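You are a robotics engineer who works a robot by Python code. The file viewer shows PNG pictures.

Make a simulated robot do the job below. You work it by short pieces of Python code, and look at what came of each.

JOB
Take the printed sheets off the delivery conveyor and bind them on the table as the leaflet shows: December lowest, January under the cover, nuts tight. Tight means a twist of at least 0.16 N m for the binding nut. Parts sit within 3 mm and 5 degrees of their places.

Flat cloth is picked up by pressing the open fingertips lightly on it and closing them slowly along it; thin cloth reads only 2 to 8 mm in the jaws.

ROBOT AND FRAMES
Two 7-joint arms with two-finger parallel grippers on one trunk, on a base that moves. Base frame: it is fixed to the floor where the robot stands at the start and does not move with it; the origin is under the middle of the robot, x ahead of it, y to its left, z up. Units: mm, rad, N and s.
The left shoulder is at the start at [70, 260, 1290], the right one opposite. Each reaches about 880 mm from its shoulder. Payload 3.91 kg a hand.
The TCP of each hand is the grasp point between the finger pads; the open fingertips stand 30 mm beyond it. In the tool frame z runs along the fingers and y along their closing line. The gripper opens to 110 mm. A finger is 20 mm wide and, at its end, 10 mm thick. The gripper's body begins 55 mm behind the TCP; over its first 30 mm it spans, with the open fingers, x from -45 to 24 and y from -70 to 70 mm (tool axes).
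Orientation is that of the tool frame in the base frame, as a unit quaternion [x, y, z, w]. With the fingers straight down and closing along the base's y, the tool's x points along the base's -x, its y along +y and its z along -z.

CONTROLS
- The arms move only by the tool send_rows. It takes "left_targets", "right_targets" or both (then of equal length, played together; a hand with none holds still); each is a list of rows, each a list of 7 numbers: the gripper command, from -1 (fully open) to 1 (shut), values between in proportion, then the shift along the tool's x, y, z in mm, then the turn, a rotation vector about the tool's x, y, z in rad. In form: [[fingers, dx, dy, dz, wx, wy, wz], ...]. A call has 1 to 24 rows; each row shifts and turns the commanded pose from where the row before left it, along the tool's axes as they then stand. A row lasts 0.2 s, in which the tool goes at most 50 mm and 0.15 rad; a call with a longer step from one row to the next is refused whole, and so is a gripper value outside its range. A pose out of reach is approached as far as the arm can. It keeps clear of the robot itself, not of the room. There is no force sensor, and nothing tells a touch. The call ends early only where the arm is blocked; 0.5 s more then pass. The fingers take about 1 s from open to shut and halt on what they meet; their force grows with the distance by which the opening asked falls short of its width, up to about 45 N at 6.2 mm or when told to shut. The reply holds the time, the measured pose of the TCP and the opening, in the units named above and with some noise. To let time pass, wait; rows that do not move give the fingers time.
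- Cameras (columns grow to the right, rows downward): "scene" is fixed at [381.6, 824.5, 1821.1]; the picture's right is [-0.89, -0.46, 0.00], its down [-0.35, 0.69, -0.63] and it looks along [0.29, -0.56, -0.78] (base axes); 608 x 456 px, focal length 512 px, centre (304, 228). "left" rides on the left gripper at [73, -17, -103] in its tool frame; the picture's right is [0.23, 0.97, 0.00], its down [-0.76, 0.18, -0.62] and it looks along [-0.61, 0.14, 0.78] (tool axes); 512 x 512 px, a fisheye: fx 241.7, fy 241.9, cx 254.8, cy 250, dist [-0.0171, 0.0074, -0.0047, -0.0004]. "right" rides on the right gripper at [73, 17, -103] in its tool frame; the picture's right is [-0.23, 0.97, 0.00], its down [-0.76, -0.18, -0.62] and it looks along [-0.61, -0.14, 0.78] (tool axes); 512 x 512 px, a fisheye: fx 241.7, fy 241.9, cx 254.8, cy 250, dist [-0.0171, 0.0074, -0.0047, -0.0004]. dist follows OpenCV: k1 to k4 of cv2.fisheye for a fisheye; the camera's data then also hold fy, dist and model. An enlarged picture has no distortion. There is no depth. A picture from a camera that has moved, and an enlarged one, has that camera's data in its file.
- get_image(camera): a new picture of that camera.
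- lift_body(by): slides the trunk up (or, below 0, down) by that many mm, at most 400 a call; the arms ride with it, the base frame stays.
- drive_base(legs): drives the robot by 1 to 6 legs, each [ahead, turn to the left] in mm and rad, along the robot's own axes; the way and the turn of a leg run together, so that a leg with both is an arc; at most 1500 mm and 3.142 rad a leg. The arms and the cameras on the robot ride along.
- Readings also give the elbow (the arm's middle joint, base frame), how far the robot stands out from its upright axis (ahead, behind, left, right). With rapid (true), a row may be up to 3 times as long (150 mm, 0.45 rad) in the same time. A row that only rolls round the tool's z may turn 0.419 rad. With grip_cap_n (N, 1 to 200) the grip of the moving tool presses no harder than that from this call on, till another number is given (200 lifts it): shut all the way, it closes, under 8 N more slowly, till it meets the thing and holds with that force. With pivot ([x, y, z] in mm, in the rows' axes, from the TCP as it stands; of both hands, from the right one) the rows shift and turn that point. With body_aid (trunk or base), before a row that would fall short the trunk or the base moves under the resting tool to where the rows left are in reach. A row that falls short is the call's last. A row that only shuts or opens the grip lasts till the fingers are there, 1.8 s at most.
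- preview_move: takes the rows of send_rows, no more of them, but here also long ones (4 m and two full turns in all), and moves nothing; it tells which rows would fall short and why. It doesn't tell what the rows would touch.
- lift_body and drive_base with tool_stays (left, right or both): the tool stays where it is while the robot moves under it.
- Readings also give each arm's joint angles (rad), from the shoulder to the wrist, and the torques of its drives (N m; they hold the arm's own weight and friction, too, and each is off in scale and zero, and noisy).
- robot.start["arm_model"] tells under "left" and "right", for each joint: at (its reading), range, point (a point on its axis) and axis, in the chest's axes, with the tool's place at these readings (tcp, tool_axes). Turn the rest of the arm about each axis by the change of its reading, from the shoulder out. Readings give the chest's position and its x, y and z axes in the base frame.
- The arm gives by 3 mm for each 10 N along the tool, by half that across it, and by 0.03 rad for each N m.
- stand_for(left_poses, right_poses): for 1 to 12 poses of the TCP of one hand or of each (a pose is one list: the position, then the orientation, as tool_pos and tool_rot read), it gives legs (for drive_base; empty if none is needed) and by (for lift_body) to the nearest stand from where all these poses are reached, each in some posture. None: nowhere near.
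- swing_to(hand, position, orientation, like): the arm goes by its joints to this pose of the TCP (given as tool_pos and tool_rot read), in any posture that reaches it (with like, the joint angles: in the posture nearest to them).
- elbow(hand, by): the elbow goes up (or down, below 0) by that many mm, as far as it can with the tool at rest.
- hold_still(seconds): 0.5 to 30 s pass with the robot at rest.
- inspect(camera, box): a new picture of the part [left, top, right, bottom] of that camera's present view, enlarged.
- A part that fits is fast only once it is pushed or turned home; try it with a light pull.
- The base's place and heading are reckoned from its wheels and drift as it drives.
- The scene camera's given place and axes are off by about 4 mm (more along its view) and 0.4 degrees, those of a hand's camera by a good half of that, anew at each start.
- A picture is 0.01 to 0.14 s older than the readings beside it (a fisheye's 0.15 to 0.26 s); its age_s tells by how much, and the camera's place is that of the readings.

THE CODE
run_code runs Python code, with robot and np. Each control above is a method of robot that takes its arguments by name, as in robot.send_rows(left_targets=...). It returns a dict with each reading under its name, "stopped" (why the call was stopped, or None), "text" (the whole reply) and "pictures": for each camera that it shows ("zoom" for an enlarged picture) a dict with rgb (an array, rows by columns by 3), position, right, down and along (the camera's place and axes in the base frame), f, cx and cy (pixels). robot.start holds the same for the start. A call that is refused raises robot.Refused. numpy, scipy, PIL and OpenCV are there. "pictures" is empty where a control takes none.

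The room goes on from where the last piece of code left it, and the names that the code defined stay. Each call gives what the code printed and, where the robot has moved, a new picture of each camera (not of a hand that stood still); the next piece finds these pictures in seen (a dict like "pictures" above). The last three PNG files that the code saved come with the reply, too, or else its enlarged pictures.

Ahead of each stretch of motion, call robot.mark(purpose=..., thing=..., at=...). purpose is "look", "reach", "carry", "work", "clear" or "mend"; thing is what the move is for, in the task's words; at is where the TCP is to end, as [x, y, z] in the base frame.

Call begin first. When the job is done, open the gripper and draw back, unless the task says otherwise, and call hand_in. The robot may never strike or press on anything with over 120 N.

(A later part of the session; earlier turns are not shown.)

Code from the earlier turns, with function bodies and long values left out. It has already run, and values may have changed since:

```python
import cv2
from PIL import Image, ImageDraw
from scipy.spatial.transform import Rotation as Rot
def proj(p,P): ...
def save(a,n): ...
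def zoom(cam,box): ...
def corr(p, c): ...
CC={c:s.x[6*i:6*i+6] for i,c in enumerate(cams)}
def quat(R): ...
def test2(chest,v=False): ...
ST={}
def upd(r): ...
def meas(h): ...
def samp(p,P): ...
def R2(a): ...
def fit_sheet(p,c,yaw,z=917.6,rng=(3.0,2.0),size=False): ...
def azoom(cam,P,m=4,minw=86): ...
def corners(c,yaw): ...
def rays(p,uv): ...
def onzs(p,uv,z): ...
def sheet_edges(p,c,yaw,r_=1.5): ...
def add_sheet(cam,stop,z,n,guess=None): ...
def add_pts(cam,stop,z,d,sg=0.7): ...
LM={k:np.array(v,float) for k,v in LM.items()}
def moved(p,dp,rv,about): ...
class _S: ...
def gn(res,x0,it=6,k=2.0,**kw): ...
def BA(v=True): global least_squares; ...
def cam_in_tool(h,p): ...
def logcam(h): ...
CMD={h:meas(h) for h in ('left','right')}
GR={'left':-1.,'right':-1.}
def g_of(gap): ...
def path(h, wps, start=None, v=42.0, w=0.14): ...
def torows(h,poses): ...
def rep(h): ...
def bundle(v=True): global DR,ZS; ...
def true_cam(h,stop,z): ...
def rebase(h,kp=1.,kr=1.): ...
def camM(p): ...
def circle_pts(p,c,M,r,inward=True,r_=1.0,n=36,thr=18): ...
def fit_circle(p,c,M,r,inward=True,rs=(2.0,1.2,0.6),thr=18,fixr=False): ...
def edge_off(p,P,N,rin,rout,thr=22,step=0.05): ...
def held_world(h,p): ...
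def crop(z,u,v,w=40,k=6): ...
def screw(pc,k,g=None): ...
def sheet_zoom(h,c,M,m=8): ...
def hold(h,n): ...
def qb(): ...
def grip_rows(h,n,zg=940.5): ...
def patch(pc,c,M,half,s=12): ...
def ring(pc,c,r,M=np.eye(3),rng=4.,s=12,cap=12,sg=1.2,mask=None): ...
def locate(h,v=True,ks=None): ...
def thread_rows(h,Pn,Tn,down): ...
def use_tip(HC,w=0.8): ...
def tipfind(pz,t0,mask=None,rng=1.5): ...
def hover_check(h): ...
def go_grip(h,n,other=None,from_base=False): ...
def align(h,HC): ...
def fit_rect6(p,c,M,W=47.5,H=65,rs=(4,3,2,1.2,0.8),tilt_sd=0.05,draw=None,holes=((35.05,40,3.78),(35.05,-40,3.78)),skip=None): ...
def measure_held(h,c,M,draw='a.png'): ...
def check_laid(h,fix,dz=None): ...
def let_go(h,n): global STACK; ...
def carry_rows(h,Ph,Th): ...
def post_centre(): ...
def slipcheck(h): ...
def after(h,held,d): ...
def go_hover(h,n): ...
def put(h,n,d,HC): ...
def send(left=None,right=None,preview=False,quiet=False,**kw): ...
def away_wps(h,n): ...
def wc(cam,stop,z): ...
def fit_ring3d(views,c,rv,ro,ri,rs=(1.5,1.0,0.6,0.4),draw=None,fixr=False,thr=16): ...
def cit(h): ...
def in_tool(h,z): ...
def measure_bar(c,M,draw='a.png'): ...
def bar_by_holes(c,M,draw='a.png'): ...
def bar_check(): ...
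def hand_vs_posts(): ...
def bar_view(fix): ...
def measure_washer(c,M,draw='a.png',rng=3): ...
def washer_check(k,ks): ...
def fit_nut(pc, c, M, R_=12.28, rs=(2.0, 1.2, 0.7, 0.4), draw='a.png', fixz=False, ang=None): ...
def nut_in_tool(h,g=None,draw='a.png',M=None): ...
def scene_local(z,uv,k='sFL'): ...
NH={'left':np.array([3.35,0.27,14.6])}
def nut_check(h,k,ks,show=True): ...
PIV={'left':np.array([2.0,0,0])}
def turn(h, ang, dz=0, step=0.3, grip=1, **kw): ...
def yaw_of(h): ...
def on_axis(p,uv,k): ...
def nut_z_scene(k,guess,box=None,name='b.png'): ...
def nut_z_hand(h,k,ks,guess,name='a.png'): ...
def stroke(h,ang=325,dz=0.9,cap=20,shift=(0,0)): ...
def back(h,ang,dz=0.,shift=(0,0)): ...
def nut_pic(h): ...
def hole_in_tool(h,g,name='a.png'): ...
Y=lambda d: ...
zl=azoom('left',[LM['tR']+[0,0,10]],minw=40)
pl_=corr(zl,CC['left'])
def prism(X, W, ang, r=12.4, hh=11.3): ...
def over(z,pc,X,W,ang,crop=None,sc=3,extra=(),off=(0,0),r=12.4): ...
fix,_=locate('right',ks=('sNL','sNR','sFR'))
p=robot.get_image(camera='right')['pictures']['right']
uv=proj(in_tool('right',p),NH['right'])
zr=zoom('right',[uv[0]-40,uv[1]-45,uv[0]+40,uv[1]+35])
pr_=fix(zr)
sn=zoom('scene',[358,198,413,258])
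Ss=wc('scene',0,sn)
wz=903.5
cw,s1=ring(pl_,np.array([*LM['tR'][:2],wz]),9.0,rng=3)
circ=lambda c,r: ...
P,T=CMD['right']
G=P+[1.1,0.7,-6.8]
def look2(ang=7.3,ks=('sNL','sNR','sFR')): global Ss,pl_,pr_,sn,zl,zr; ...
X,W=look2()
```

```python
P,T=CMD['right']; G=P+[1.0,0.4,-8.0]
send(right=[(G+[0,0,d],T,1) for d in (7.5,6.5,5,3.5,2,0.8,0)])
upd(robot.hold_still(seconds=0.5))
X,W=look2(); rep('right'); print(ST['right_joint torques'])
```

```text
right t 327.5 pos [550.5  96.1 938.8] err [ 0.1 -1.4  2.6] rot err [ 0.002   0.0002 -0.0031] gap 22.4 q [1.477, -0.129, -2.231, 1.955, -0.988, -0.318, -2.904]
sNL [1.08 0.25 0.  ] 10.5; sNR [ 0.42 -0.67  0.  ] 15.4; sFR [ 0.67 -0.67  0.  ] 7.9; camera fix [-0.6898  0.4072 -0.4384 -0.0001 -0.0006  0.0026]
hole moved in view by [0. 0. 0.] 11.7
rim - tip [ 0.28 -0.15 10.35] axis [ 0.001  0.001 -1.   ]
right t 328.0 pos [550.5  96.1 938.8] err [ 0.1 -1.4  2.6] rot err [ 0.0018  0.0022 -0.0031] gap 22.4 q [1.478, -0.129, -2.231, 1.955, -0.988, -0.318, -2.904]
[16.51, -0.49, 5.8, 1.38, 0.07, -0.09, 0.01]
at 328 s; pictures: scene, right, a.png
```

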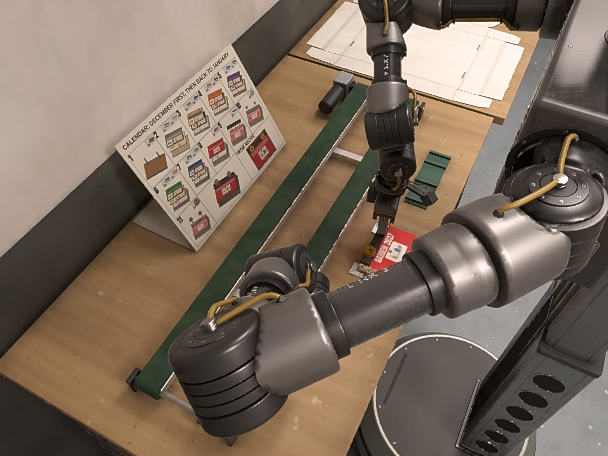

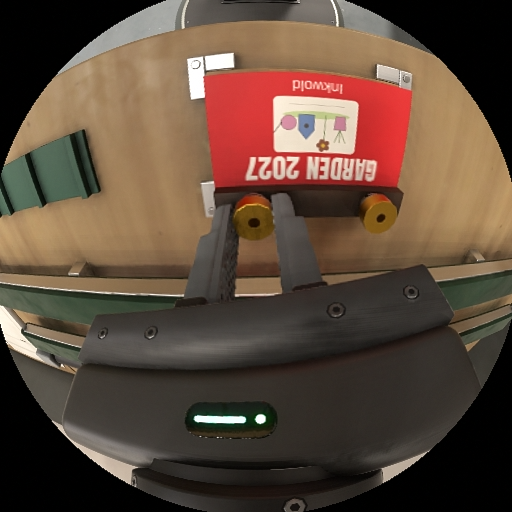

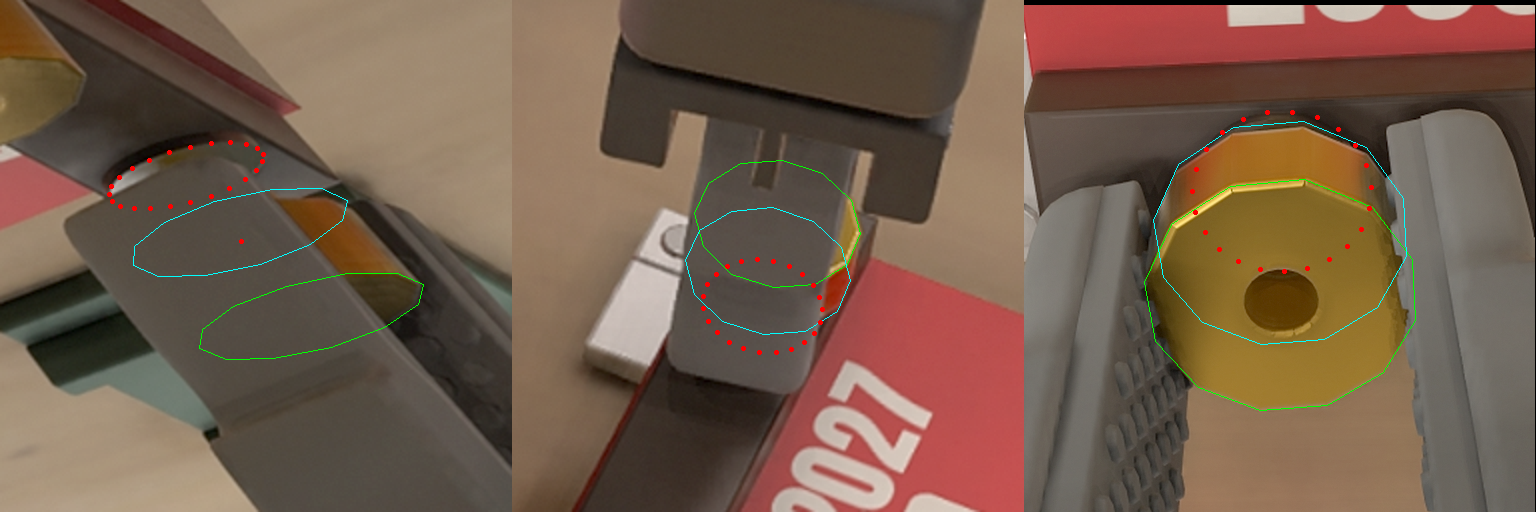

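```python
robot.mark(purpose='work',thing='binding nut',at=[550.4,97.5,933])
PIV['right']=np.array([0.6,0.,0.])
turn('right',np.radians(325),dz=1.2,step=0.35)
upd(robot.hold_still(seconds=0.5)); rep('right'); print(ST['right_joint torques'],yaw_of('right'))
X,W=look2(ks=('sNL','sNR','sFR'))
nut_in_tool('right',np.array([0.1,-0.4,16.]),draw='c.png')
```

```text
right t 332.5 pos [551.8  98.  937.6] err [1.58 0.19 2.6 ] rot err [ 0.0016 -0.0037 -0.0058] gap 22.4 q [1.311, -0.03, -2.005, 1.929, -1.257, -0.394, 2.705]
[13.74, -0.69, 4.94, 2.31, 0.02, 0.28, -0.02] 47.00000000000003
sNL [0.08 1.92 0.  ] 10.2; sNR [0.08 0.17 0.  ] 13.9; sFR [0.67 0.25 0.  ] 9.9; camera fix [-0.3471  0.1338 -1.0809 -0.0024 -0.0008  0.0008]
hole moved in view by [0.05 0.   0.  ] 11.3
rim - tip [0.68 0.28 9.31] axis [ 0.001  0.    -1.   ]
right nut top in tool [-0.79 -0.6  17.03] corner angle 6.7 inliers 63
at 332 s; pictures: scene, right, a.png, c.png
```

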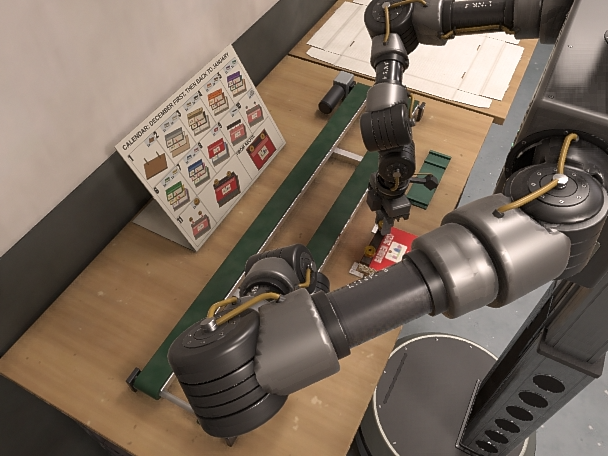

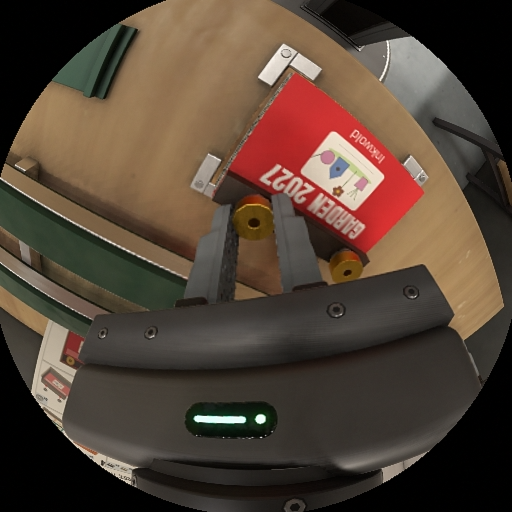

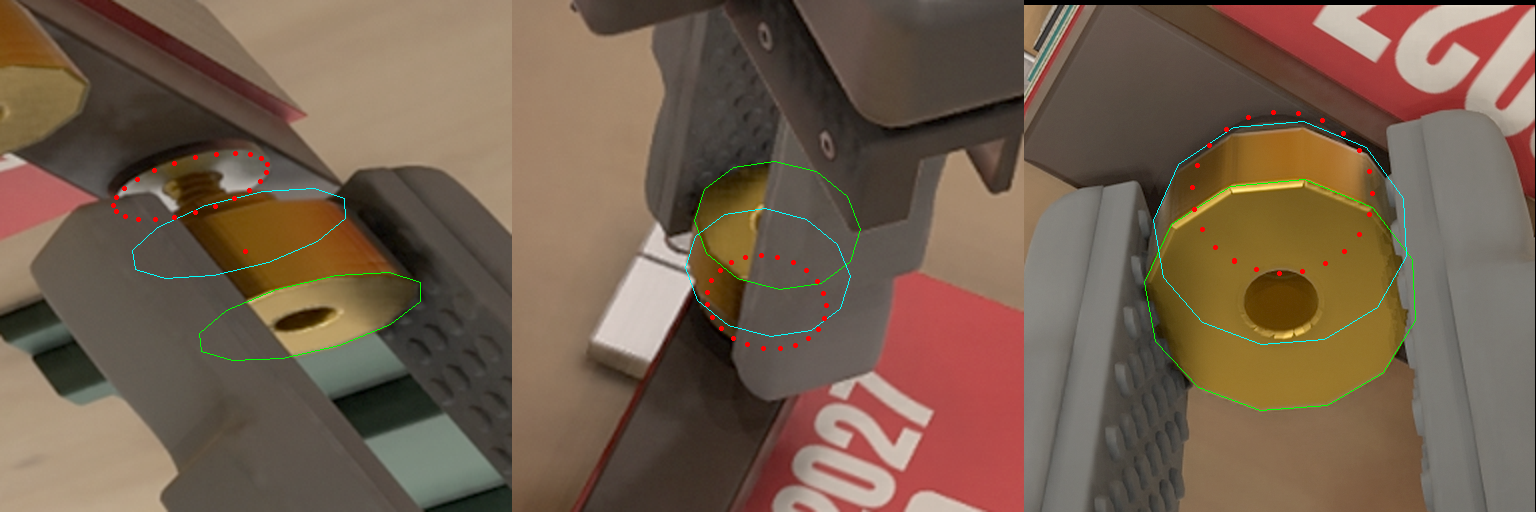

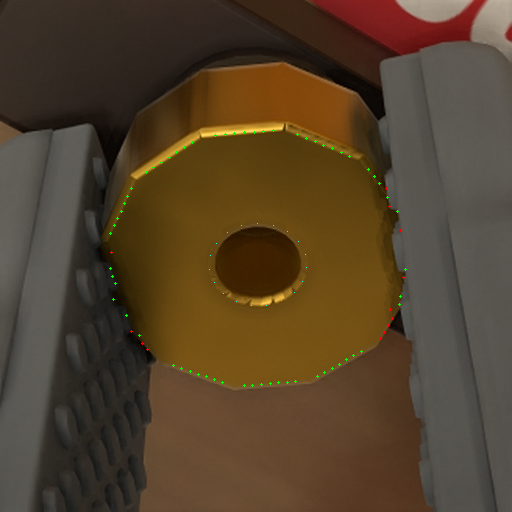

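```python
back('right',325,dz=0.,shift=(0.4,0.))
upd(robot.hold_still(seconds=0.5)); rep('right')
zz,Xt=nut_z_hand('right','tR',('sNL','sNR','sFR'),9.4,name='a.png')
zl=azoom('left',[LM['tR']+[0,0,2]],minw=36); save(np.array(Image.fromarray(zl['rgb']).rotate(140,Image.BICUBIC)),'b.png')
nut_in_tool('right',np.array([0.1,-0.4,15.]),draw='c.png')
```

```text
right t 336.6 pos [550.6  95.7 934.5] err [ 0.77 -2.03 -0.5 ] rot err [ 0.      0.     -0.0012] gap 35.5 q [1.496, -0.157, -2.292, 1.944, -0.916, -0.314, -2.902]
sNL [1.   0.42 0.  ] 10.3; sNR [0.17 0.17 0.  ] 15.5; sFR [-2.17  0.08  0.  ] 2.6; camera fix [-0.0991  0.4009  3.2508 -0.0001 -0.0012  0.0034]
hand: rim above tip 13.26 off axis 1.25 score 3.1 in tool [ 1.48  1.35 10.68]
right nut top in tool [-0.73  0.83 13.25] corner angle 12.6 inliers 67
at 337 s; pictures: scene, right, a.png, b.png, c.png
```

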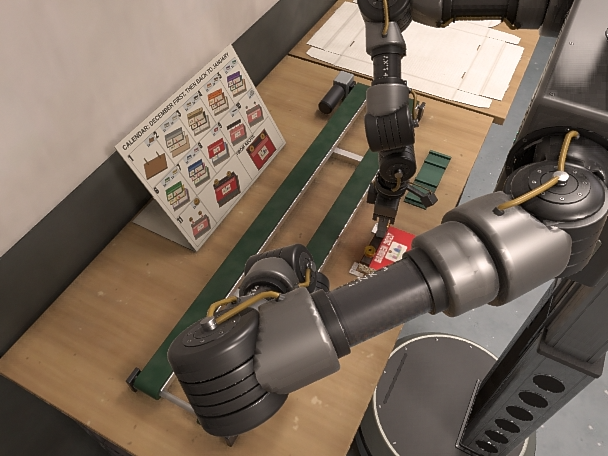

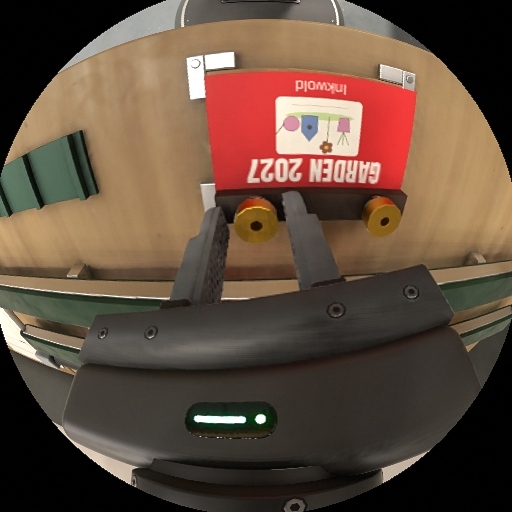

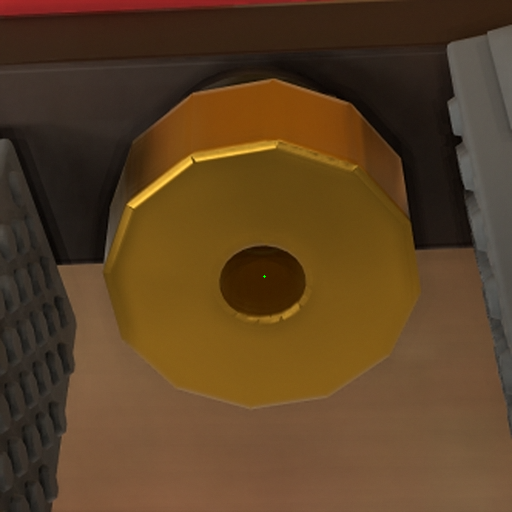

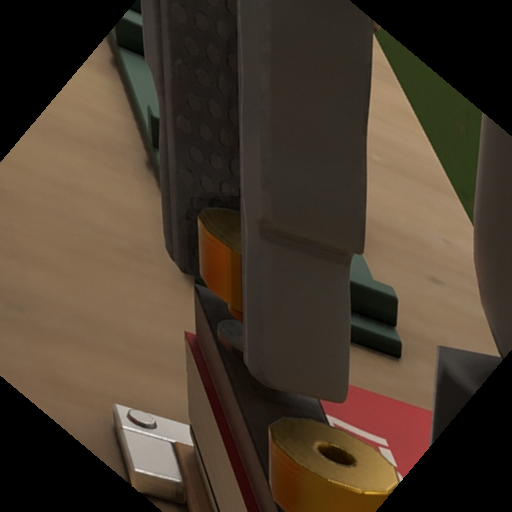

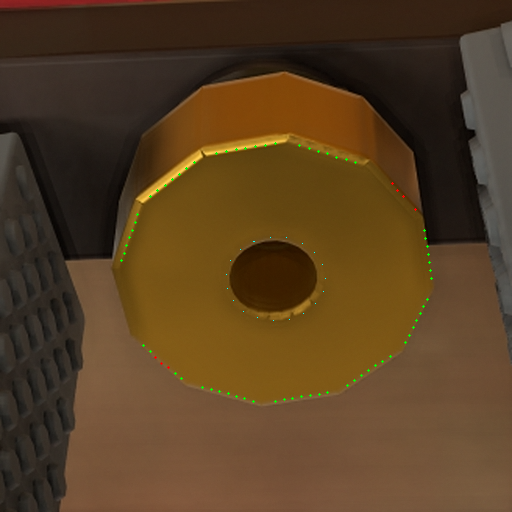

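```python
for i in range(3):
    stroke('right',dz=0.,shift=(0,0.6) if i==0 else (0,0))
upd(robot.hold_still(seconds=0.5)); rep('right')
zz,Xt=nut_z_hand('right','tR',('sNL','sNR'),6.6,name='a.png')
zl=azoom('left',[LM['tR']+[0,0,2]],minw=36); save(np.array(Image.fromarray(zl['rgb']).rotate(140,Image.BICUBIC)),'b.png')
nut_in_tool('right',np.array([0.1,-0.4,15.]),draw='c.png')
```

```text
gap 22.5 torque -0.08 j7 2.688 err [ 1.6 -1.8 -0.6] 0.005
gap 22.6 torque -0.04 j7 2.702 err [ 1.6 -1.9 -1. ] 0.004
gap 22.5 torque -0.02 j7 2.69 err [ 0.5 -0.7  0.7] 0.004
right t 361.1 pos [551.7  97.  936.2] err [ 1.99 -1.32  1.2 ] rot err [-0.0016 -0.0042 -0.0051] gap 36.6 q [1.492, -0.157, -2.274, 1.946, -0.939, -0.314, -2.892]
sNL [1.33 1.42 0.  ] 10.7; sNR [ 0.67 -1.17  0.  ] 15.3; camera fix [-1.1007  0.5667 -2.7337  0.0001  0.0004  0.0039]
hand: rim above tip 6.97 off axis 0.57 score 12.4 in tool [ 1.18 -0.24 15.03]
right nut top in tool [-0.71 -0.42 17.68] corner angle 27.5 inliers 73
at 361 s; pictures: scene, a.png, b.png, c.png
```

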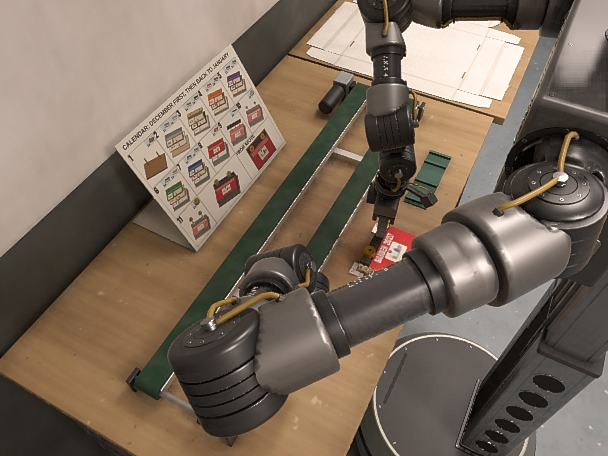

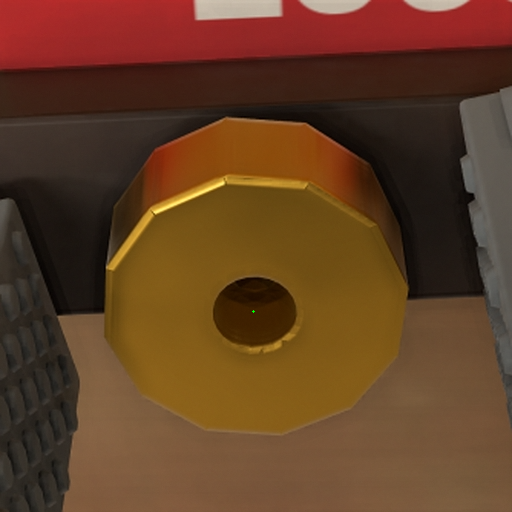

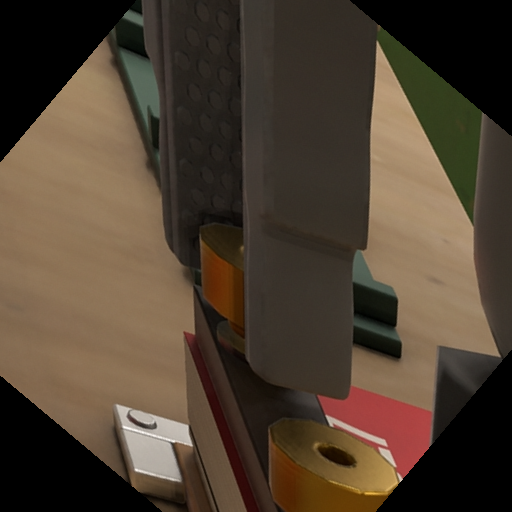

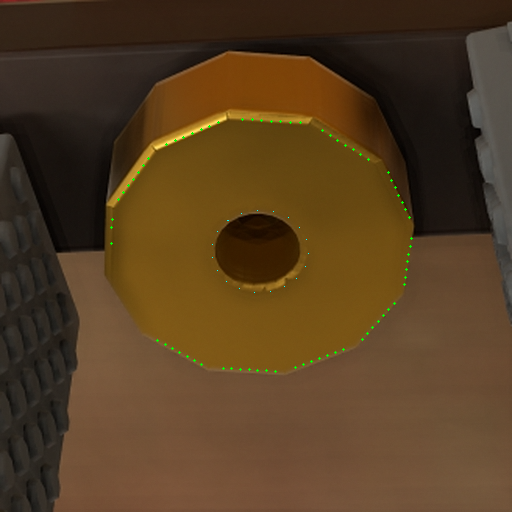

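```python
def tq(h): return ST[h+'_joint torques'][6]
def part(h,ang,close=False,step=0.41):
    a=np.radians(ang); n=int(np.ceil(a/step))
    rows=([[1,0,0,0,0,0,0]] if close else [])+[[1,0,0,0,0,0,a/n]]*n
    r=upd(robot.send_rows(**{h+'_targets':rows},grip_cap_n=20)); P,T=CMD[h]; CMD[h]=(P,T@R2(a)); GR[h]=1
    er=Rot.from_matrix(meas(h)[1]@CMD[h][1].T).as_rotvec()
    print('gap',ST[h+'_finger_gap'],'torque',tq(h),'j7',ST[h+'_joint angles'][6],'err',(meas(h)[0]-CMD[h][0]).round(1),er.round(3))
    assert not r['stopped'] and np.linalg.norm(er)<0.06,r['text']
done=0
for a in (210,115):
    part('right',a,close=(done==0)); done+=a
    if abs(tq('right'))>0.2: break
print(done)
upd(robot.hold_still(seconds=0.5)); print(tq('right'))
nut_in_tool('right',np.array([0.1,-0.4,15.]),draw='c.png')
zl=azoom('left',[LM['tR']+[0,0,-2]],minw=30); save(np.array(Image.fromarray(zl['rgb']).rotate(140,Image.BICUBIC)),'b.png')
```

```text
gap 23.7 torque -0.19 j7 0.702 err [-0.2 -1.1  0. ] [ 0.001  0.004 -0.007]
gap 23.8 torque 0.06 j7 2.704 err [1.7 0.2 1.9] [ 0.001 -0.002  0.001]
325
0.05
right nut top in tool [ 0.71 -0.5  17.75] corner angle 3.6 inliers 65
at 367 s; pictures: scene, right, c.png, b.png
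```

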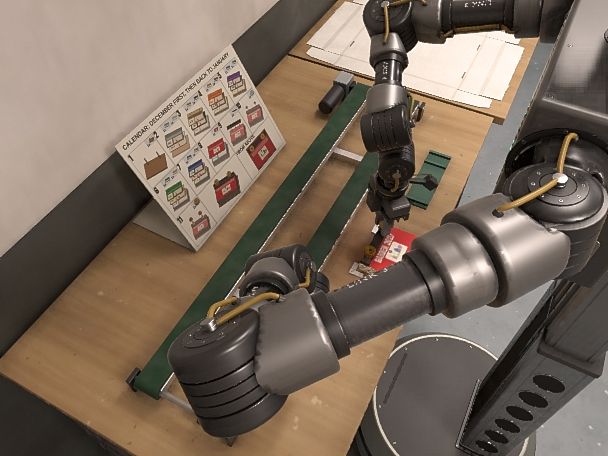

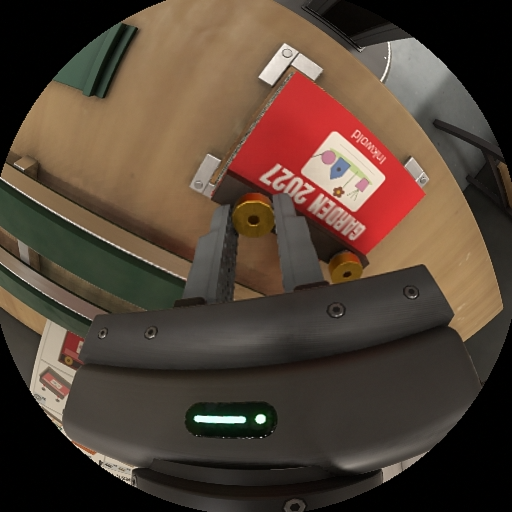

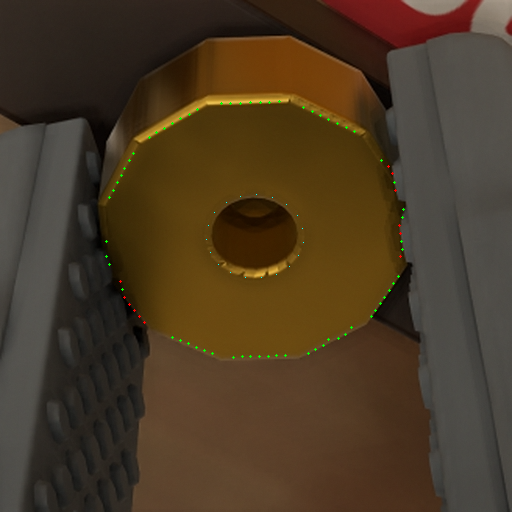

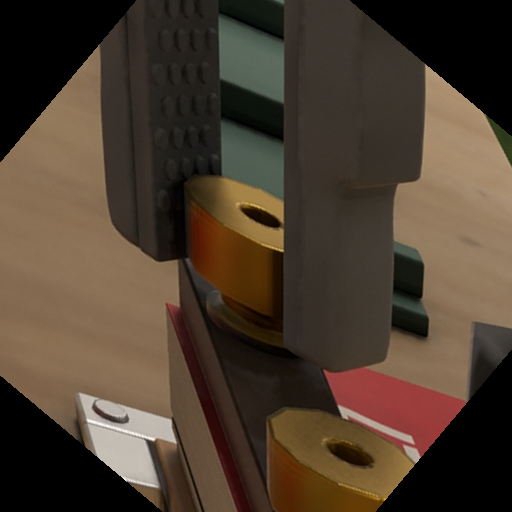

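```python
back('right',229)
part('right',105,close=True)
upd(robot.hold_still(seconds=0.5)); print(tq('right'),yaw_of('right'))
nut_in_tool('right',np.array([0.1,-0.4,16.]),draw='c.png')
zl=azoom('left',[LM['tR']+[0,0,-2]],minw=30); save(np.array(Image.fromarray(zl['rgb']).rotate(140,Image.BICUBIC)),'b.png')
```

```text
gap 24.2 torque 0.08 j7 0.534 err [ 2.2 -2.7  1. ] [-0.006  0.    -0.003]
0.03 171.00000000000003
right nut top in tool [-3.16 -0.65 17.81] corner angle 17.9 inliers 56
at 373 s; pictures: scene, right, c.png, b.png
```

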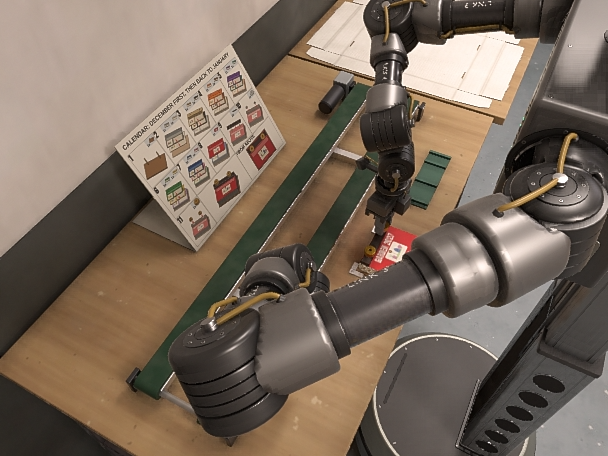

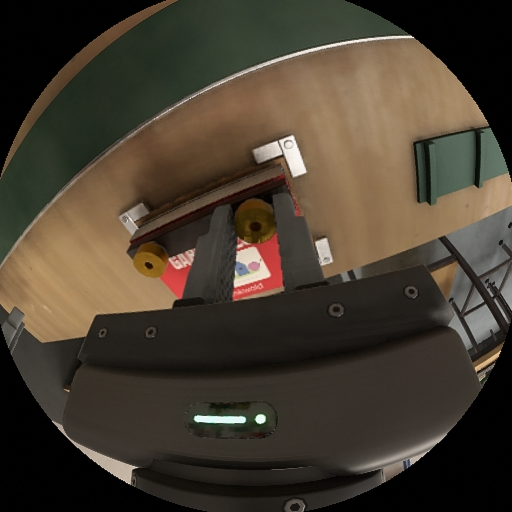

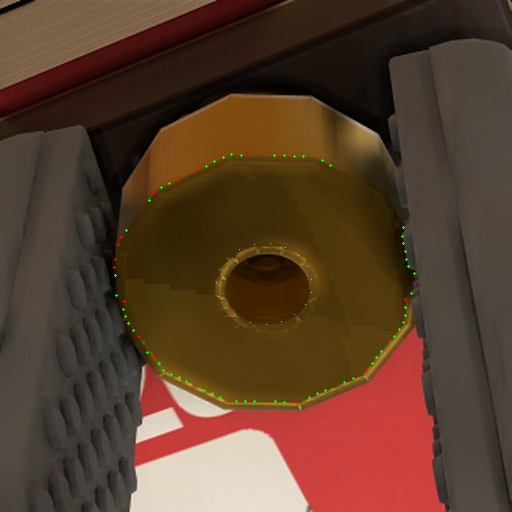

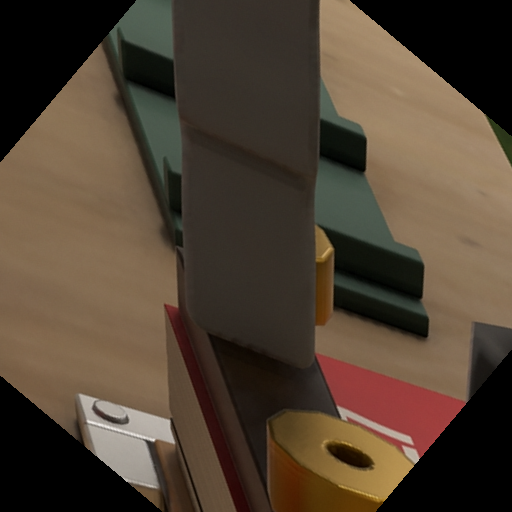

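```python
g=np.array([-2.,-0.4,16.])
nut_in_tool('right',g,draw='c.png',M=0)
def fixed_pic():
    p=robot.get_image(camera='right')['pictures']['right']; uv=proj(in_tool('right',p),[0,0,15.5])
    a=zoom('right',[uv[0]-35,uv[1]-38,uv[0]+35,uv[1]+32])['rgb']; return 255*(a/255.)**0.65
def left_pic():
    zl=azoom('left',[LM['tR']+[0,0,-2]],minw=30); return np.array(Image.fromarray(zl['rgb']).rotate(140,Image.BICUBIC))
A=fixed_pic(); A2=left_pic()
part('right',20,step=0.12)
upd(robot.hold_still(seconds=0.5)); print(tq('right'),yaw_of('right'))
B=fixed_pic(); B2=left_pic()
nut_in_tool('right',g,draw='b.png')
save(np.vstack([np.hstack([A,B]),np.hstack([A2,B2])]),'a.png')
```

```text
right nut top in tool [-3.31 -0.49 17.87] corner angle 29.5 inliers 60
gap 22.7 torque 0.01 j7 0.895 err [ 0.2 -1.8 -0.6] [-0.001 -0.002 -0.008]
-0.08 151.00000000000003
right nut top in tool [-1.68 -1.   17.22] corner angle 20.3 inliers 64
at 375 s; pictures: scene, right, c.png, b.png, a.png
```

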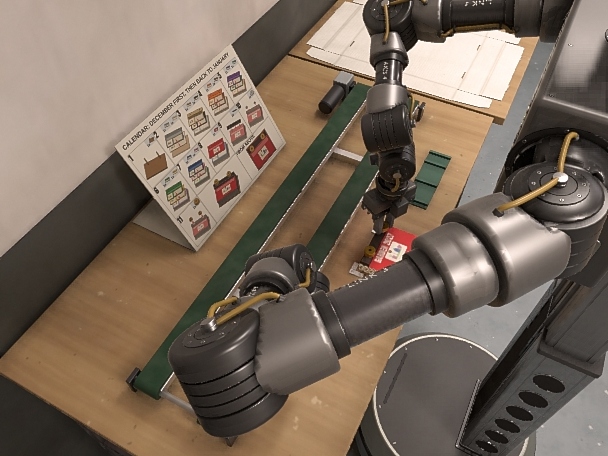

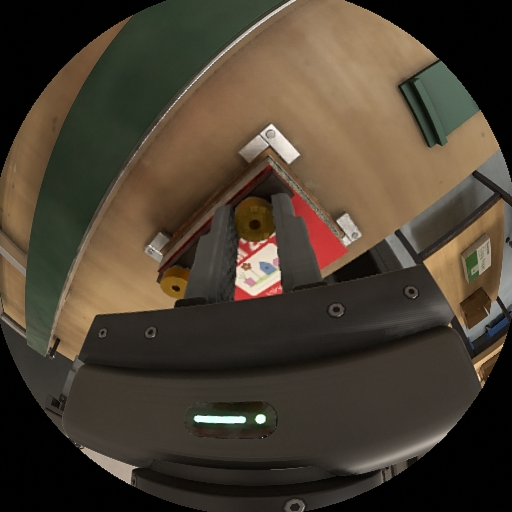

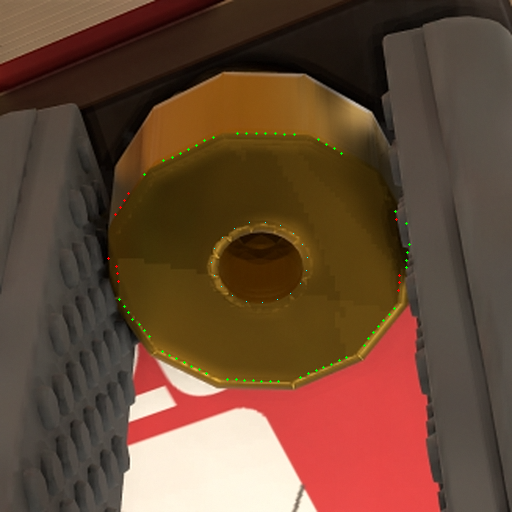

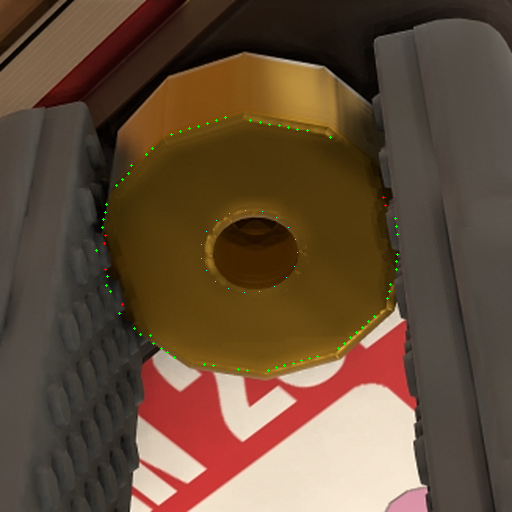

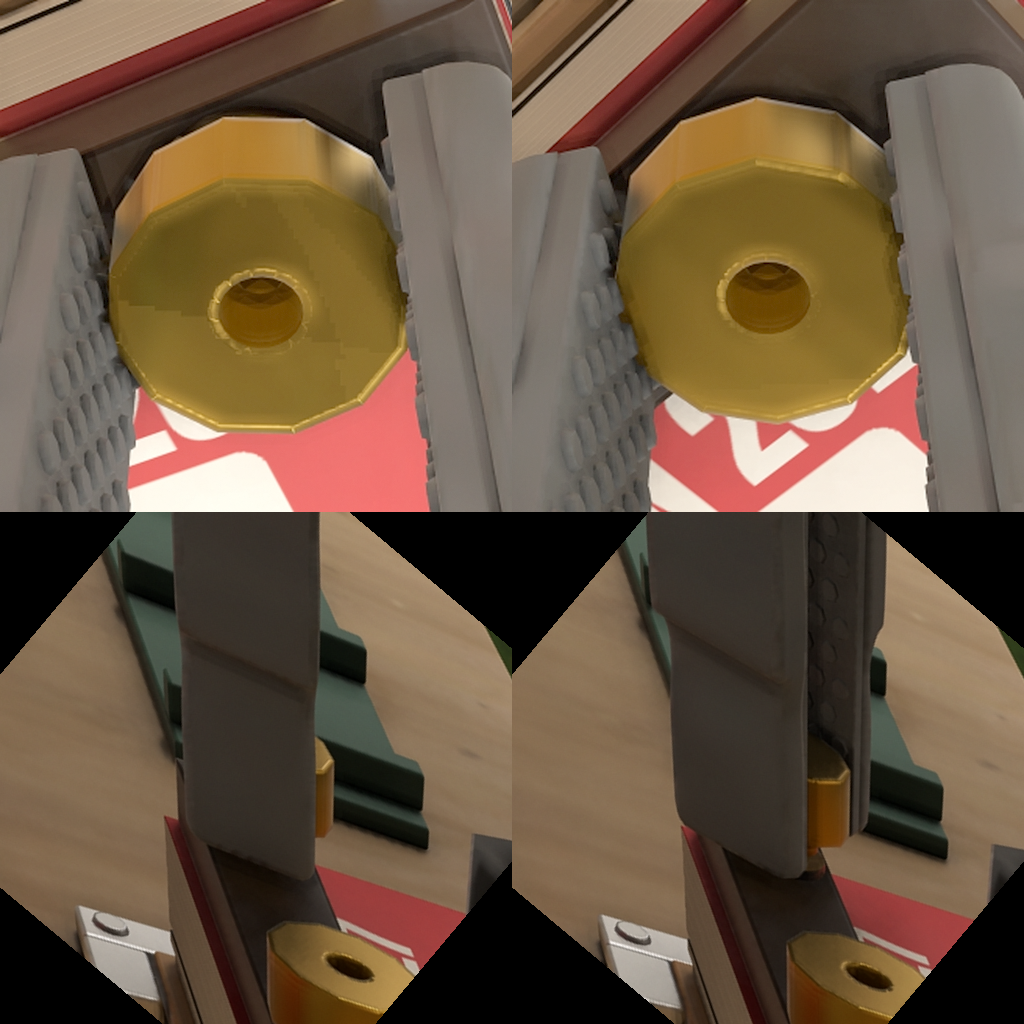

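```python
L=[];R_=[]
for i in range(25):
    r=robot.get_image(camera='scene')
    if 'left_joint torques' not in r: print(r.keys()); break
    L.append(r['left_joint torques']); R_.append(r['right_joint torques'])
if L:
    print(np.mean(L,0).round(3),np.std(L,0).round(3)); print(np.mean(R_,0).round(3),np.std(R_,0).round(3))
print(r['text'])
print(ST['left_joint torques'],ST['right_joint torques'])
```

```text
dict_keys(['stopped', 'text', 'taken', 'pictures'])
taken
[19.99, 2.57, 6.27, 2.54, 0.0, 0.03, 0.01] [16.83, -1.2, 6.46, 2.38, 0.0, -0.21, -0.08]
at 375 s; pictures: none, as the robot has not moved
```

```python
for h in ('left','right'):
    m=robot.start['arm_model'][h]; 
    try: print(h,m['joints'][-1] if 'joints' in m else {k:(v[-1] if isinstance(v,list) else v) for k,v in m.items()}, m.get('tool_axes'))
    except Exception as e: print(h,str(m)[-500:])
def part(h,ang,close=False,step=0.41,cap=20):
    a=np.radians(ang); n=int(np.ceil(a/step))
    rows=([[1,0,0,0,0,0,0]] if close else [])+[[1,0,0,0,0,0,a/n]]*n
    r=upd(robot.send_rows(**{h+'_targets':rows},grip_cap_n=cap)); P,T=CMD[h]; CMD[h]=(P,T@R2(a)); GR[h]=1
    er=Rot.from_matrix(meas(h)[1]@CMD[h][1].T).as_rotvec()
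    print('gap',ST[h+'_finger_gap'],'torque',tq(h),'j7',ST[h+'_joint angles'][6],'err',(meas(h)[0]-CMD[h][0]).round(1),er.round(3))
    assert not r['stopped'] and np.linalg.norm(er)<0.06,r['text']
part('right',10,close=True,step=0.06,cap=45)
upd(robot.hold_still(seconds=0.5)); print(tq('right'),yaw_of('right'),ST['right_joint angles'])
C=fixed_pic(); C2=left_pic()
nut_in_tool('right',g,draw='b.png')
save(np.vstack([np.hstack([B,C]),np.hstack([B2,C2])]),'a.png')
```

```text
left {'at': 2.49512, 'range': [-3.00197, 3.00197], 'point': [479.1, 413.1, 46.3], 'axis': [-0.0001, -0.0002, 1.0], 'slides': False, 'tcp': -88.7, 'tool_axes': [0.0001, 0.0002, -1.0]} [[-1.0, -0.0001, -0.0001], [-0.0001, 1.0, 0.0002], [0.0001, 0.0002, -1.0]]
right {'at': -2.44032, 'range': [-3.00197, 3.00197], 'point': [316.4, -6.1, 50.3], 'axis': [0.0003, 0.0004, -1.0], 'slides': False, 'tcp': -84.7, 'tool_axes': [0.0003, 0.0004, -1.0]} [[-1.0, 0.0011, -0.0003], [0.0011, 1.0, 0.0004], [0.0003, 0.0004, -1.0]]
gap 22.1 torque 0.0 j7 1.058 err [ 0.2 -1.8 -0.7] [-0.001 -0.002 -0.   ]
0.01 141.0 [1.321, -0.04, -2.037, 1.922, -1.225, -0.389, 1.058]
right nut top in tool [-2.11 -1.14 17.55] corner angle 21.4 inliers 53
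at 376 s; pictures: scene, right, b.png, a.png
```

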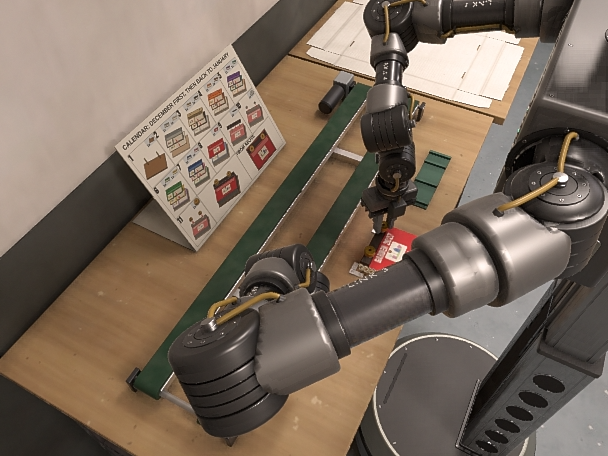

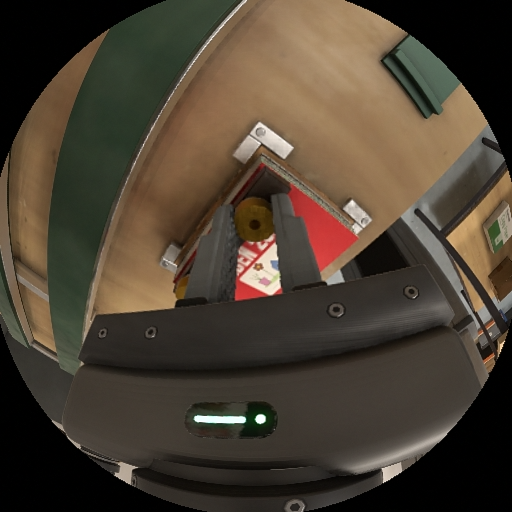

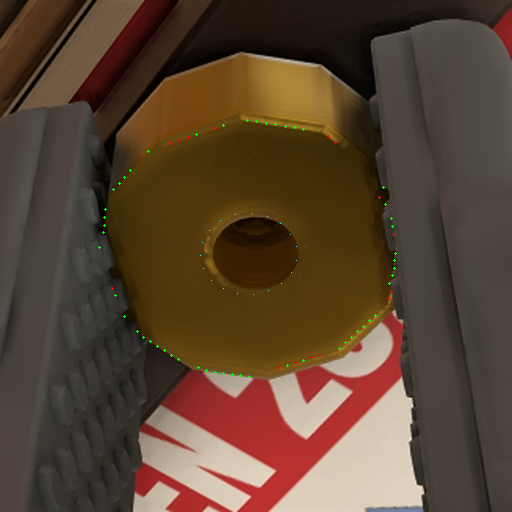

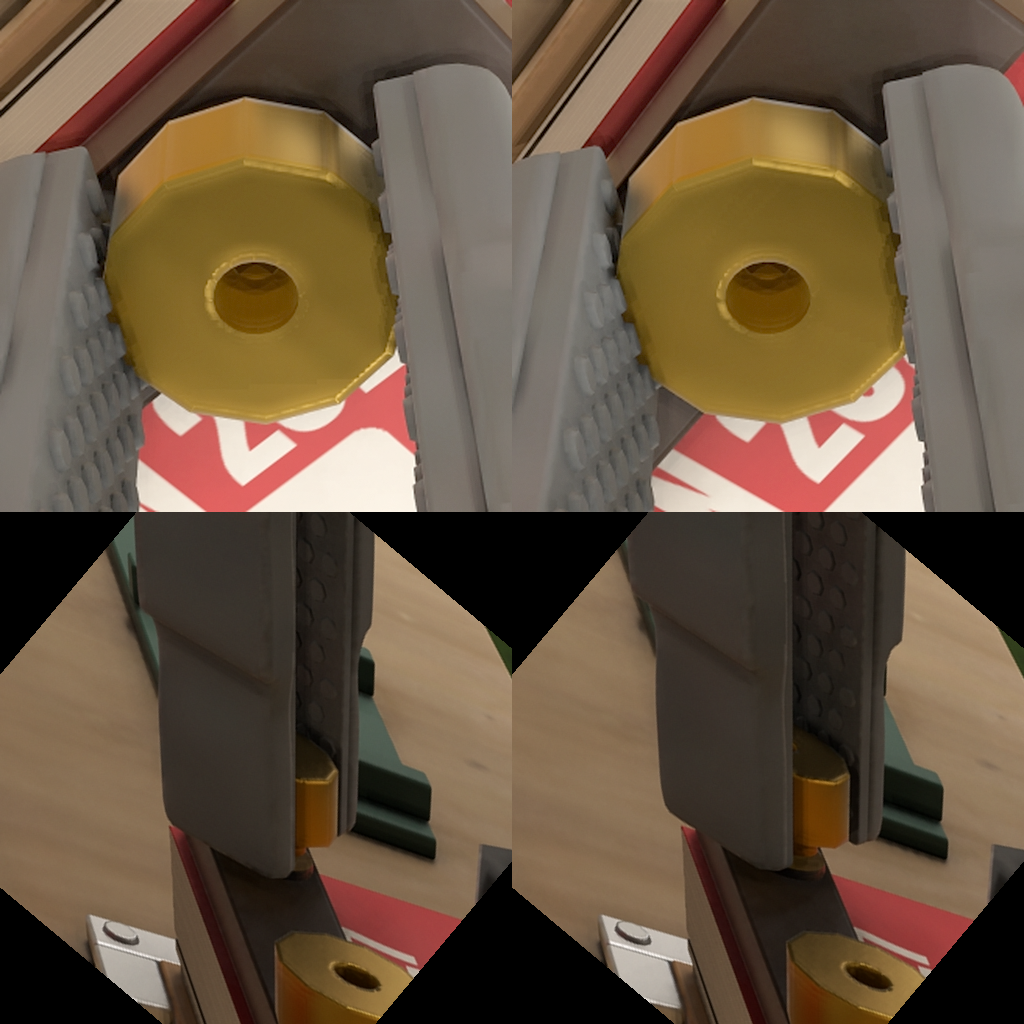

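```python
for i in range(4):
    part('right',20,step=0.12,cap=45)
    t1=tq('right')
    c,ang=nut_in_tool('right',g,draw='b.png',M=21)
    if t1>0.25 or ST['right_finger_gap']>22.9: break
upd(robot.hold_still(seconds=0.5)); print(tq('right'),yaw_of('right'),ST['right_joint angles'])
D=fixed_pic(); D2=left_pic()
nut_in_tool('right',g,draw='b.png')
save(np.vstack([np.hstack([C,D]),np.hstack([C2,D2])]),'a.png')
```

```text
gap 22.1 torque 0.02 j7 1.407 err [ 0.2 -1.8 -0.7] [-0.004 -0.002 -0.006]
right nut top in tool [-1.93 -0.89 16.96] corner angle 21.4 inliers 54
gap 22.1 torque -0.04 j7 1.751 err [ 0.2 -1.8 -0.8] [-0.004 -0.002  0.001]
right nut top in tool [-1.4  -0.46 15.87] corner angle 22.6 inliers 56
gap 22.1 torque 0.02 j7 2.115 err [ 0.1 -1.8 -0.8] [-0.002 -0.001 -0.006]
right nut top in tool [-1.66 -0.45 16.34] corner angle 23.0 inliers 64
gap 22.1 torque -0.01 j7 2.461 err [ 0.2 -1.8 -0.9] [-0.002  0.003 -0.009]
right nut top in tool [-2.1  -0.59 17.24] corner angle 21.9 inliers 56
-0.01 61.00000000000002 [1.321, -0.038, -2.026, 1.922, -1.236, -0.38, 2.461]
right nut top in tool [-2.12 -0.59 17.26] corner angle 21.8 inliers 55
at 381 s; pictures: scene, right, b.png, a.png
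```

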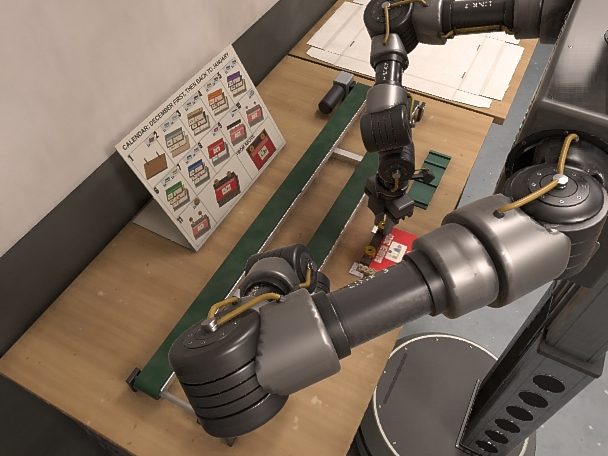

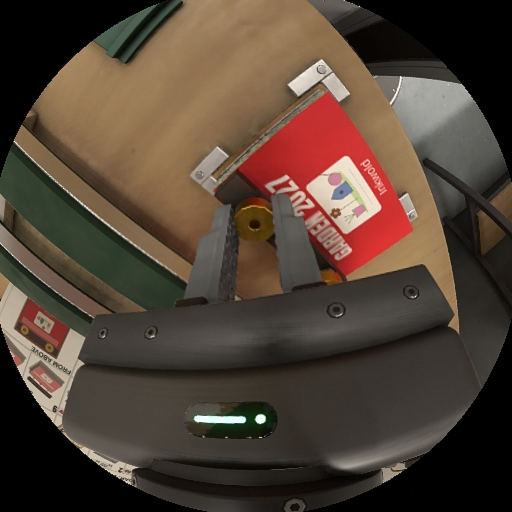

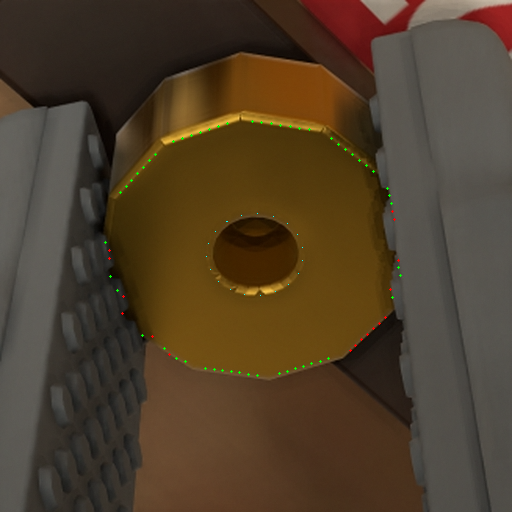

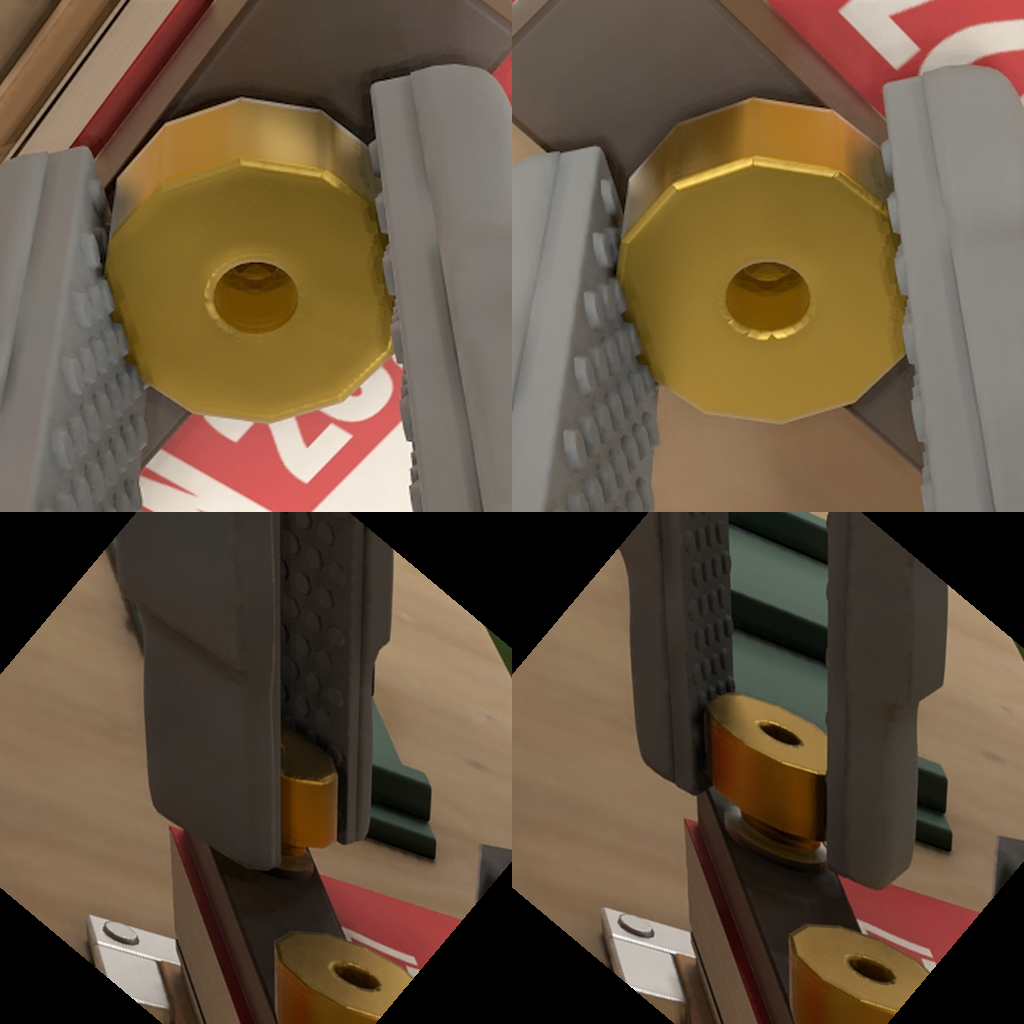

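```python
def side(k,w=18):
    p=robot.get_image(camera='left')['pictures']['left']; uv=proj(corr(p,CC['left']),LM[k]+[0,0,-4])+[0.5,0.5]
    z=zoom('left',[uv[0]-w,uv[1]-w,uv[0]+w,uv[1]+w]); return z
def rect(z,k,half=20,s=16,off=(0,0,0)):
    # picture laid on the upright plane through the post, facing the camera
    pc=corr(z,CC['left']); c=LM[k]+[0,0,-4]+np.array(off); d=c-pc['position']; d[2]=0; d/=np.linalg.norm(d); e=np.array([d[1],-d[0],0])
    t=np.arange(-half*s,half*s)/s; A_,B_=np.meshgrid(t,-t); Pp=c+A_[...,None]*e+B_[...,None]*np.array([0,0,1.])
    uv=proj(pc,Pp.reshape(-1,3)).reshape(*A_.shape,2).astype(np.float32)
    return cv2.remap(z['rgb'],uv[...,0],uv[...,1],cv2.INTER_CUBIC)
zR=side('tR'); zL=side('tL',22)
a=np.hstack([rect(zL,'tL',off=(0.6,0,1.4)),rect(zR,'tR',off=(0.6,0,1.6))]); save(255*(a/255.)**0.6,'a.png')
nut_z_scene('tL',5.7,name='b.png')
zz,Xt=nut_z_hand('right','tR',('sNL','sNR','sFR'),5.8,name='c.png')
```

```text
scene: rim above tip 5.36 off axis 0.33 score 6.3
sNL [0.58 0.67 0.  ] 9.4; sNR [ 0.25 -0.42  0.  ] 12.8; sFR [ 0.58 -0.5   0.  ] 10.3; camera fix [-0.3915  0.6022 -0.591  -0.001  -0.0004  0.0023]
hand: rim above tip 7.67 off axis 0.19 score 10.8 in tool [ 0.36  0.01 13.61]
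at 381 s; pictures: a.png, b.png, c.png
```

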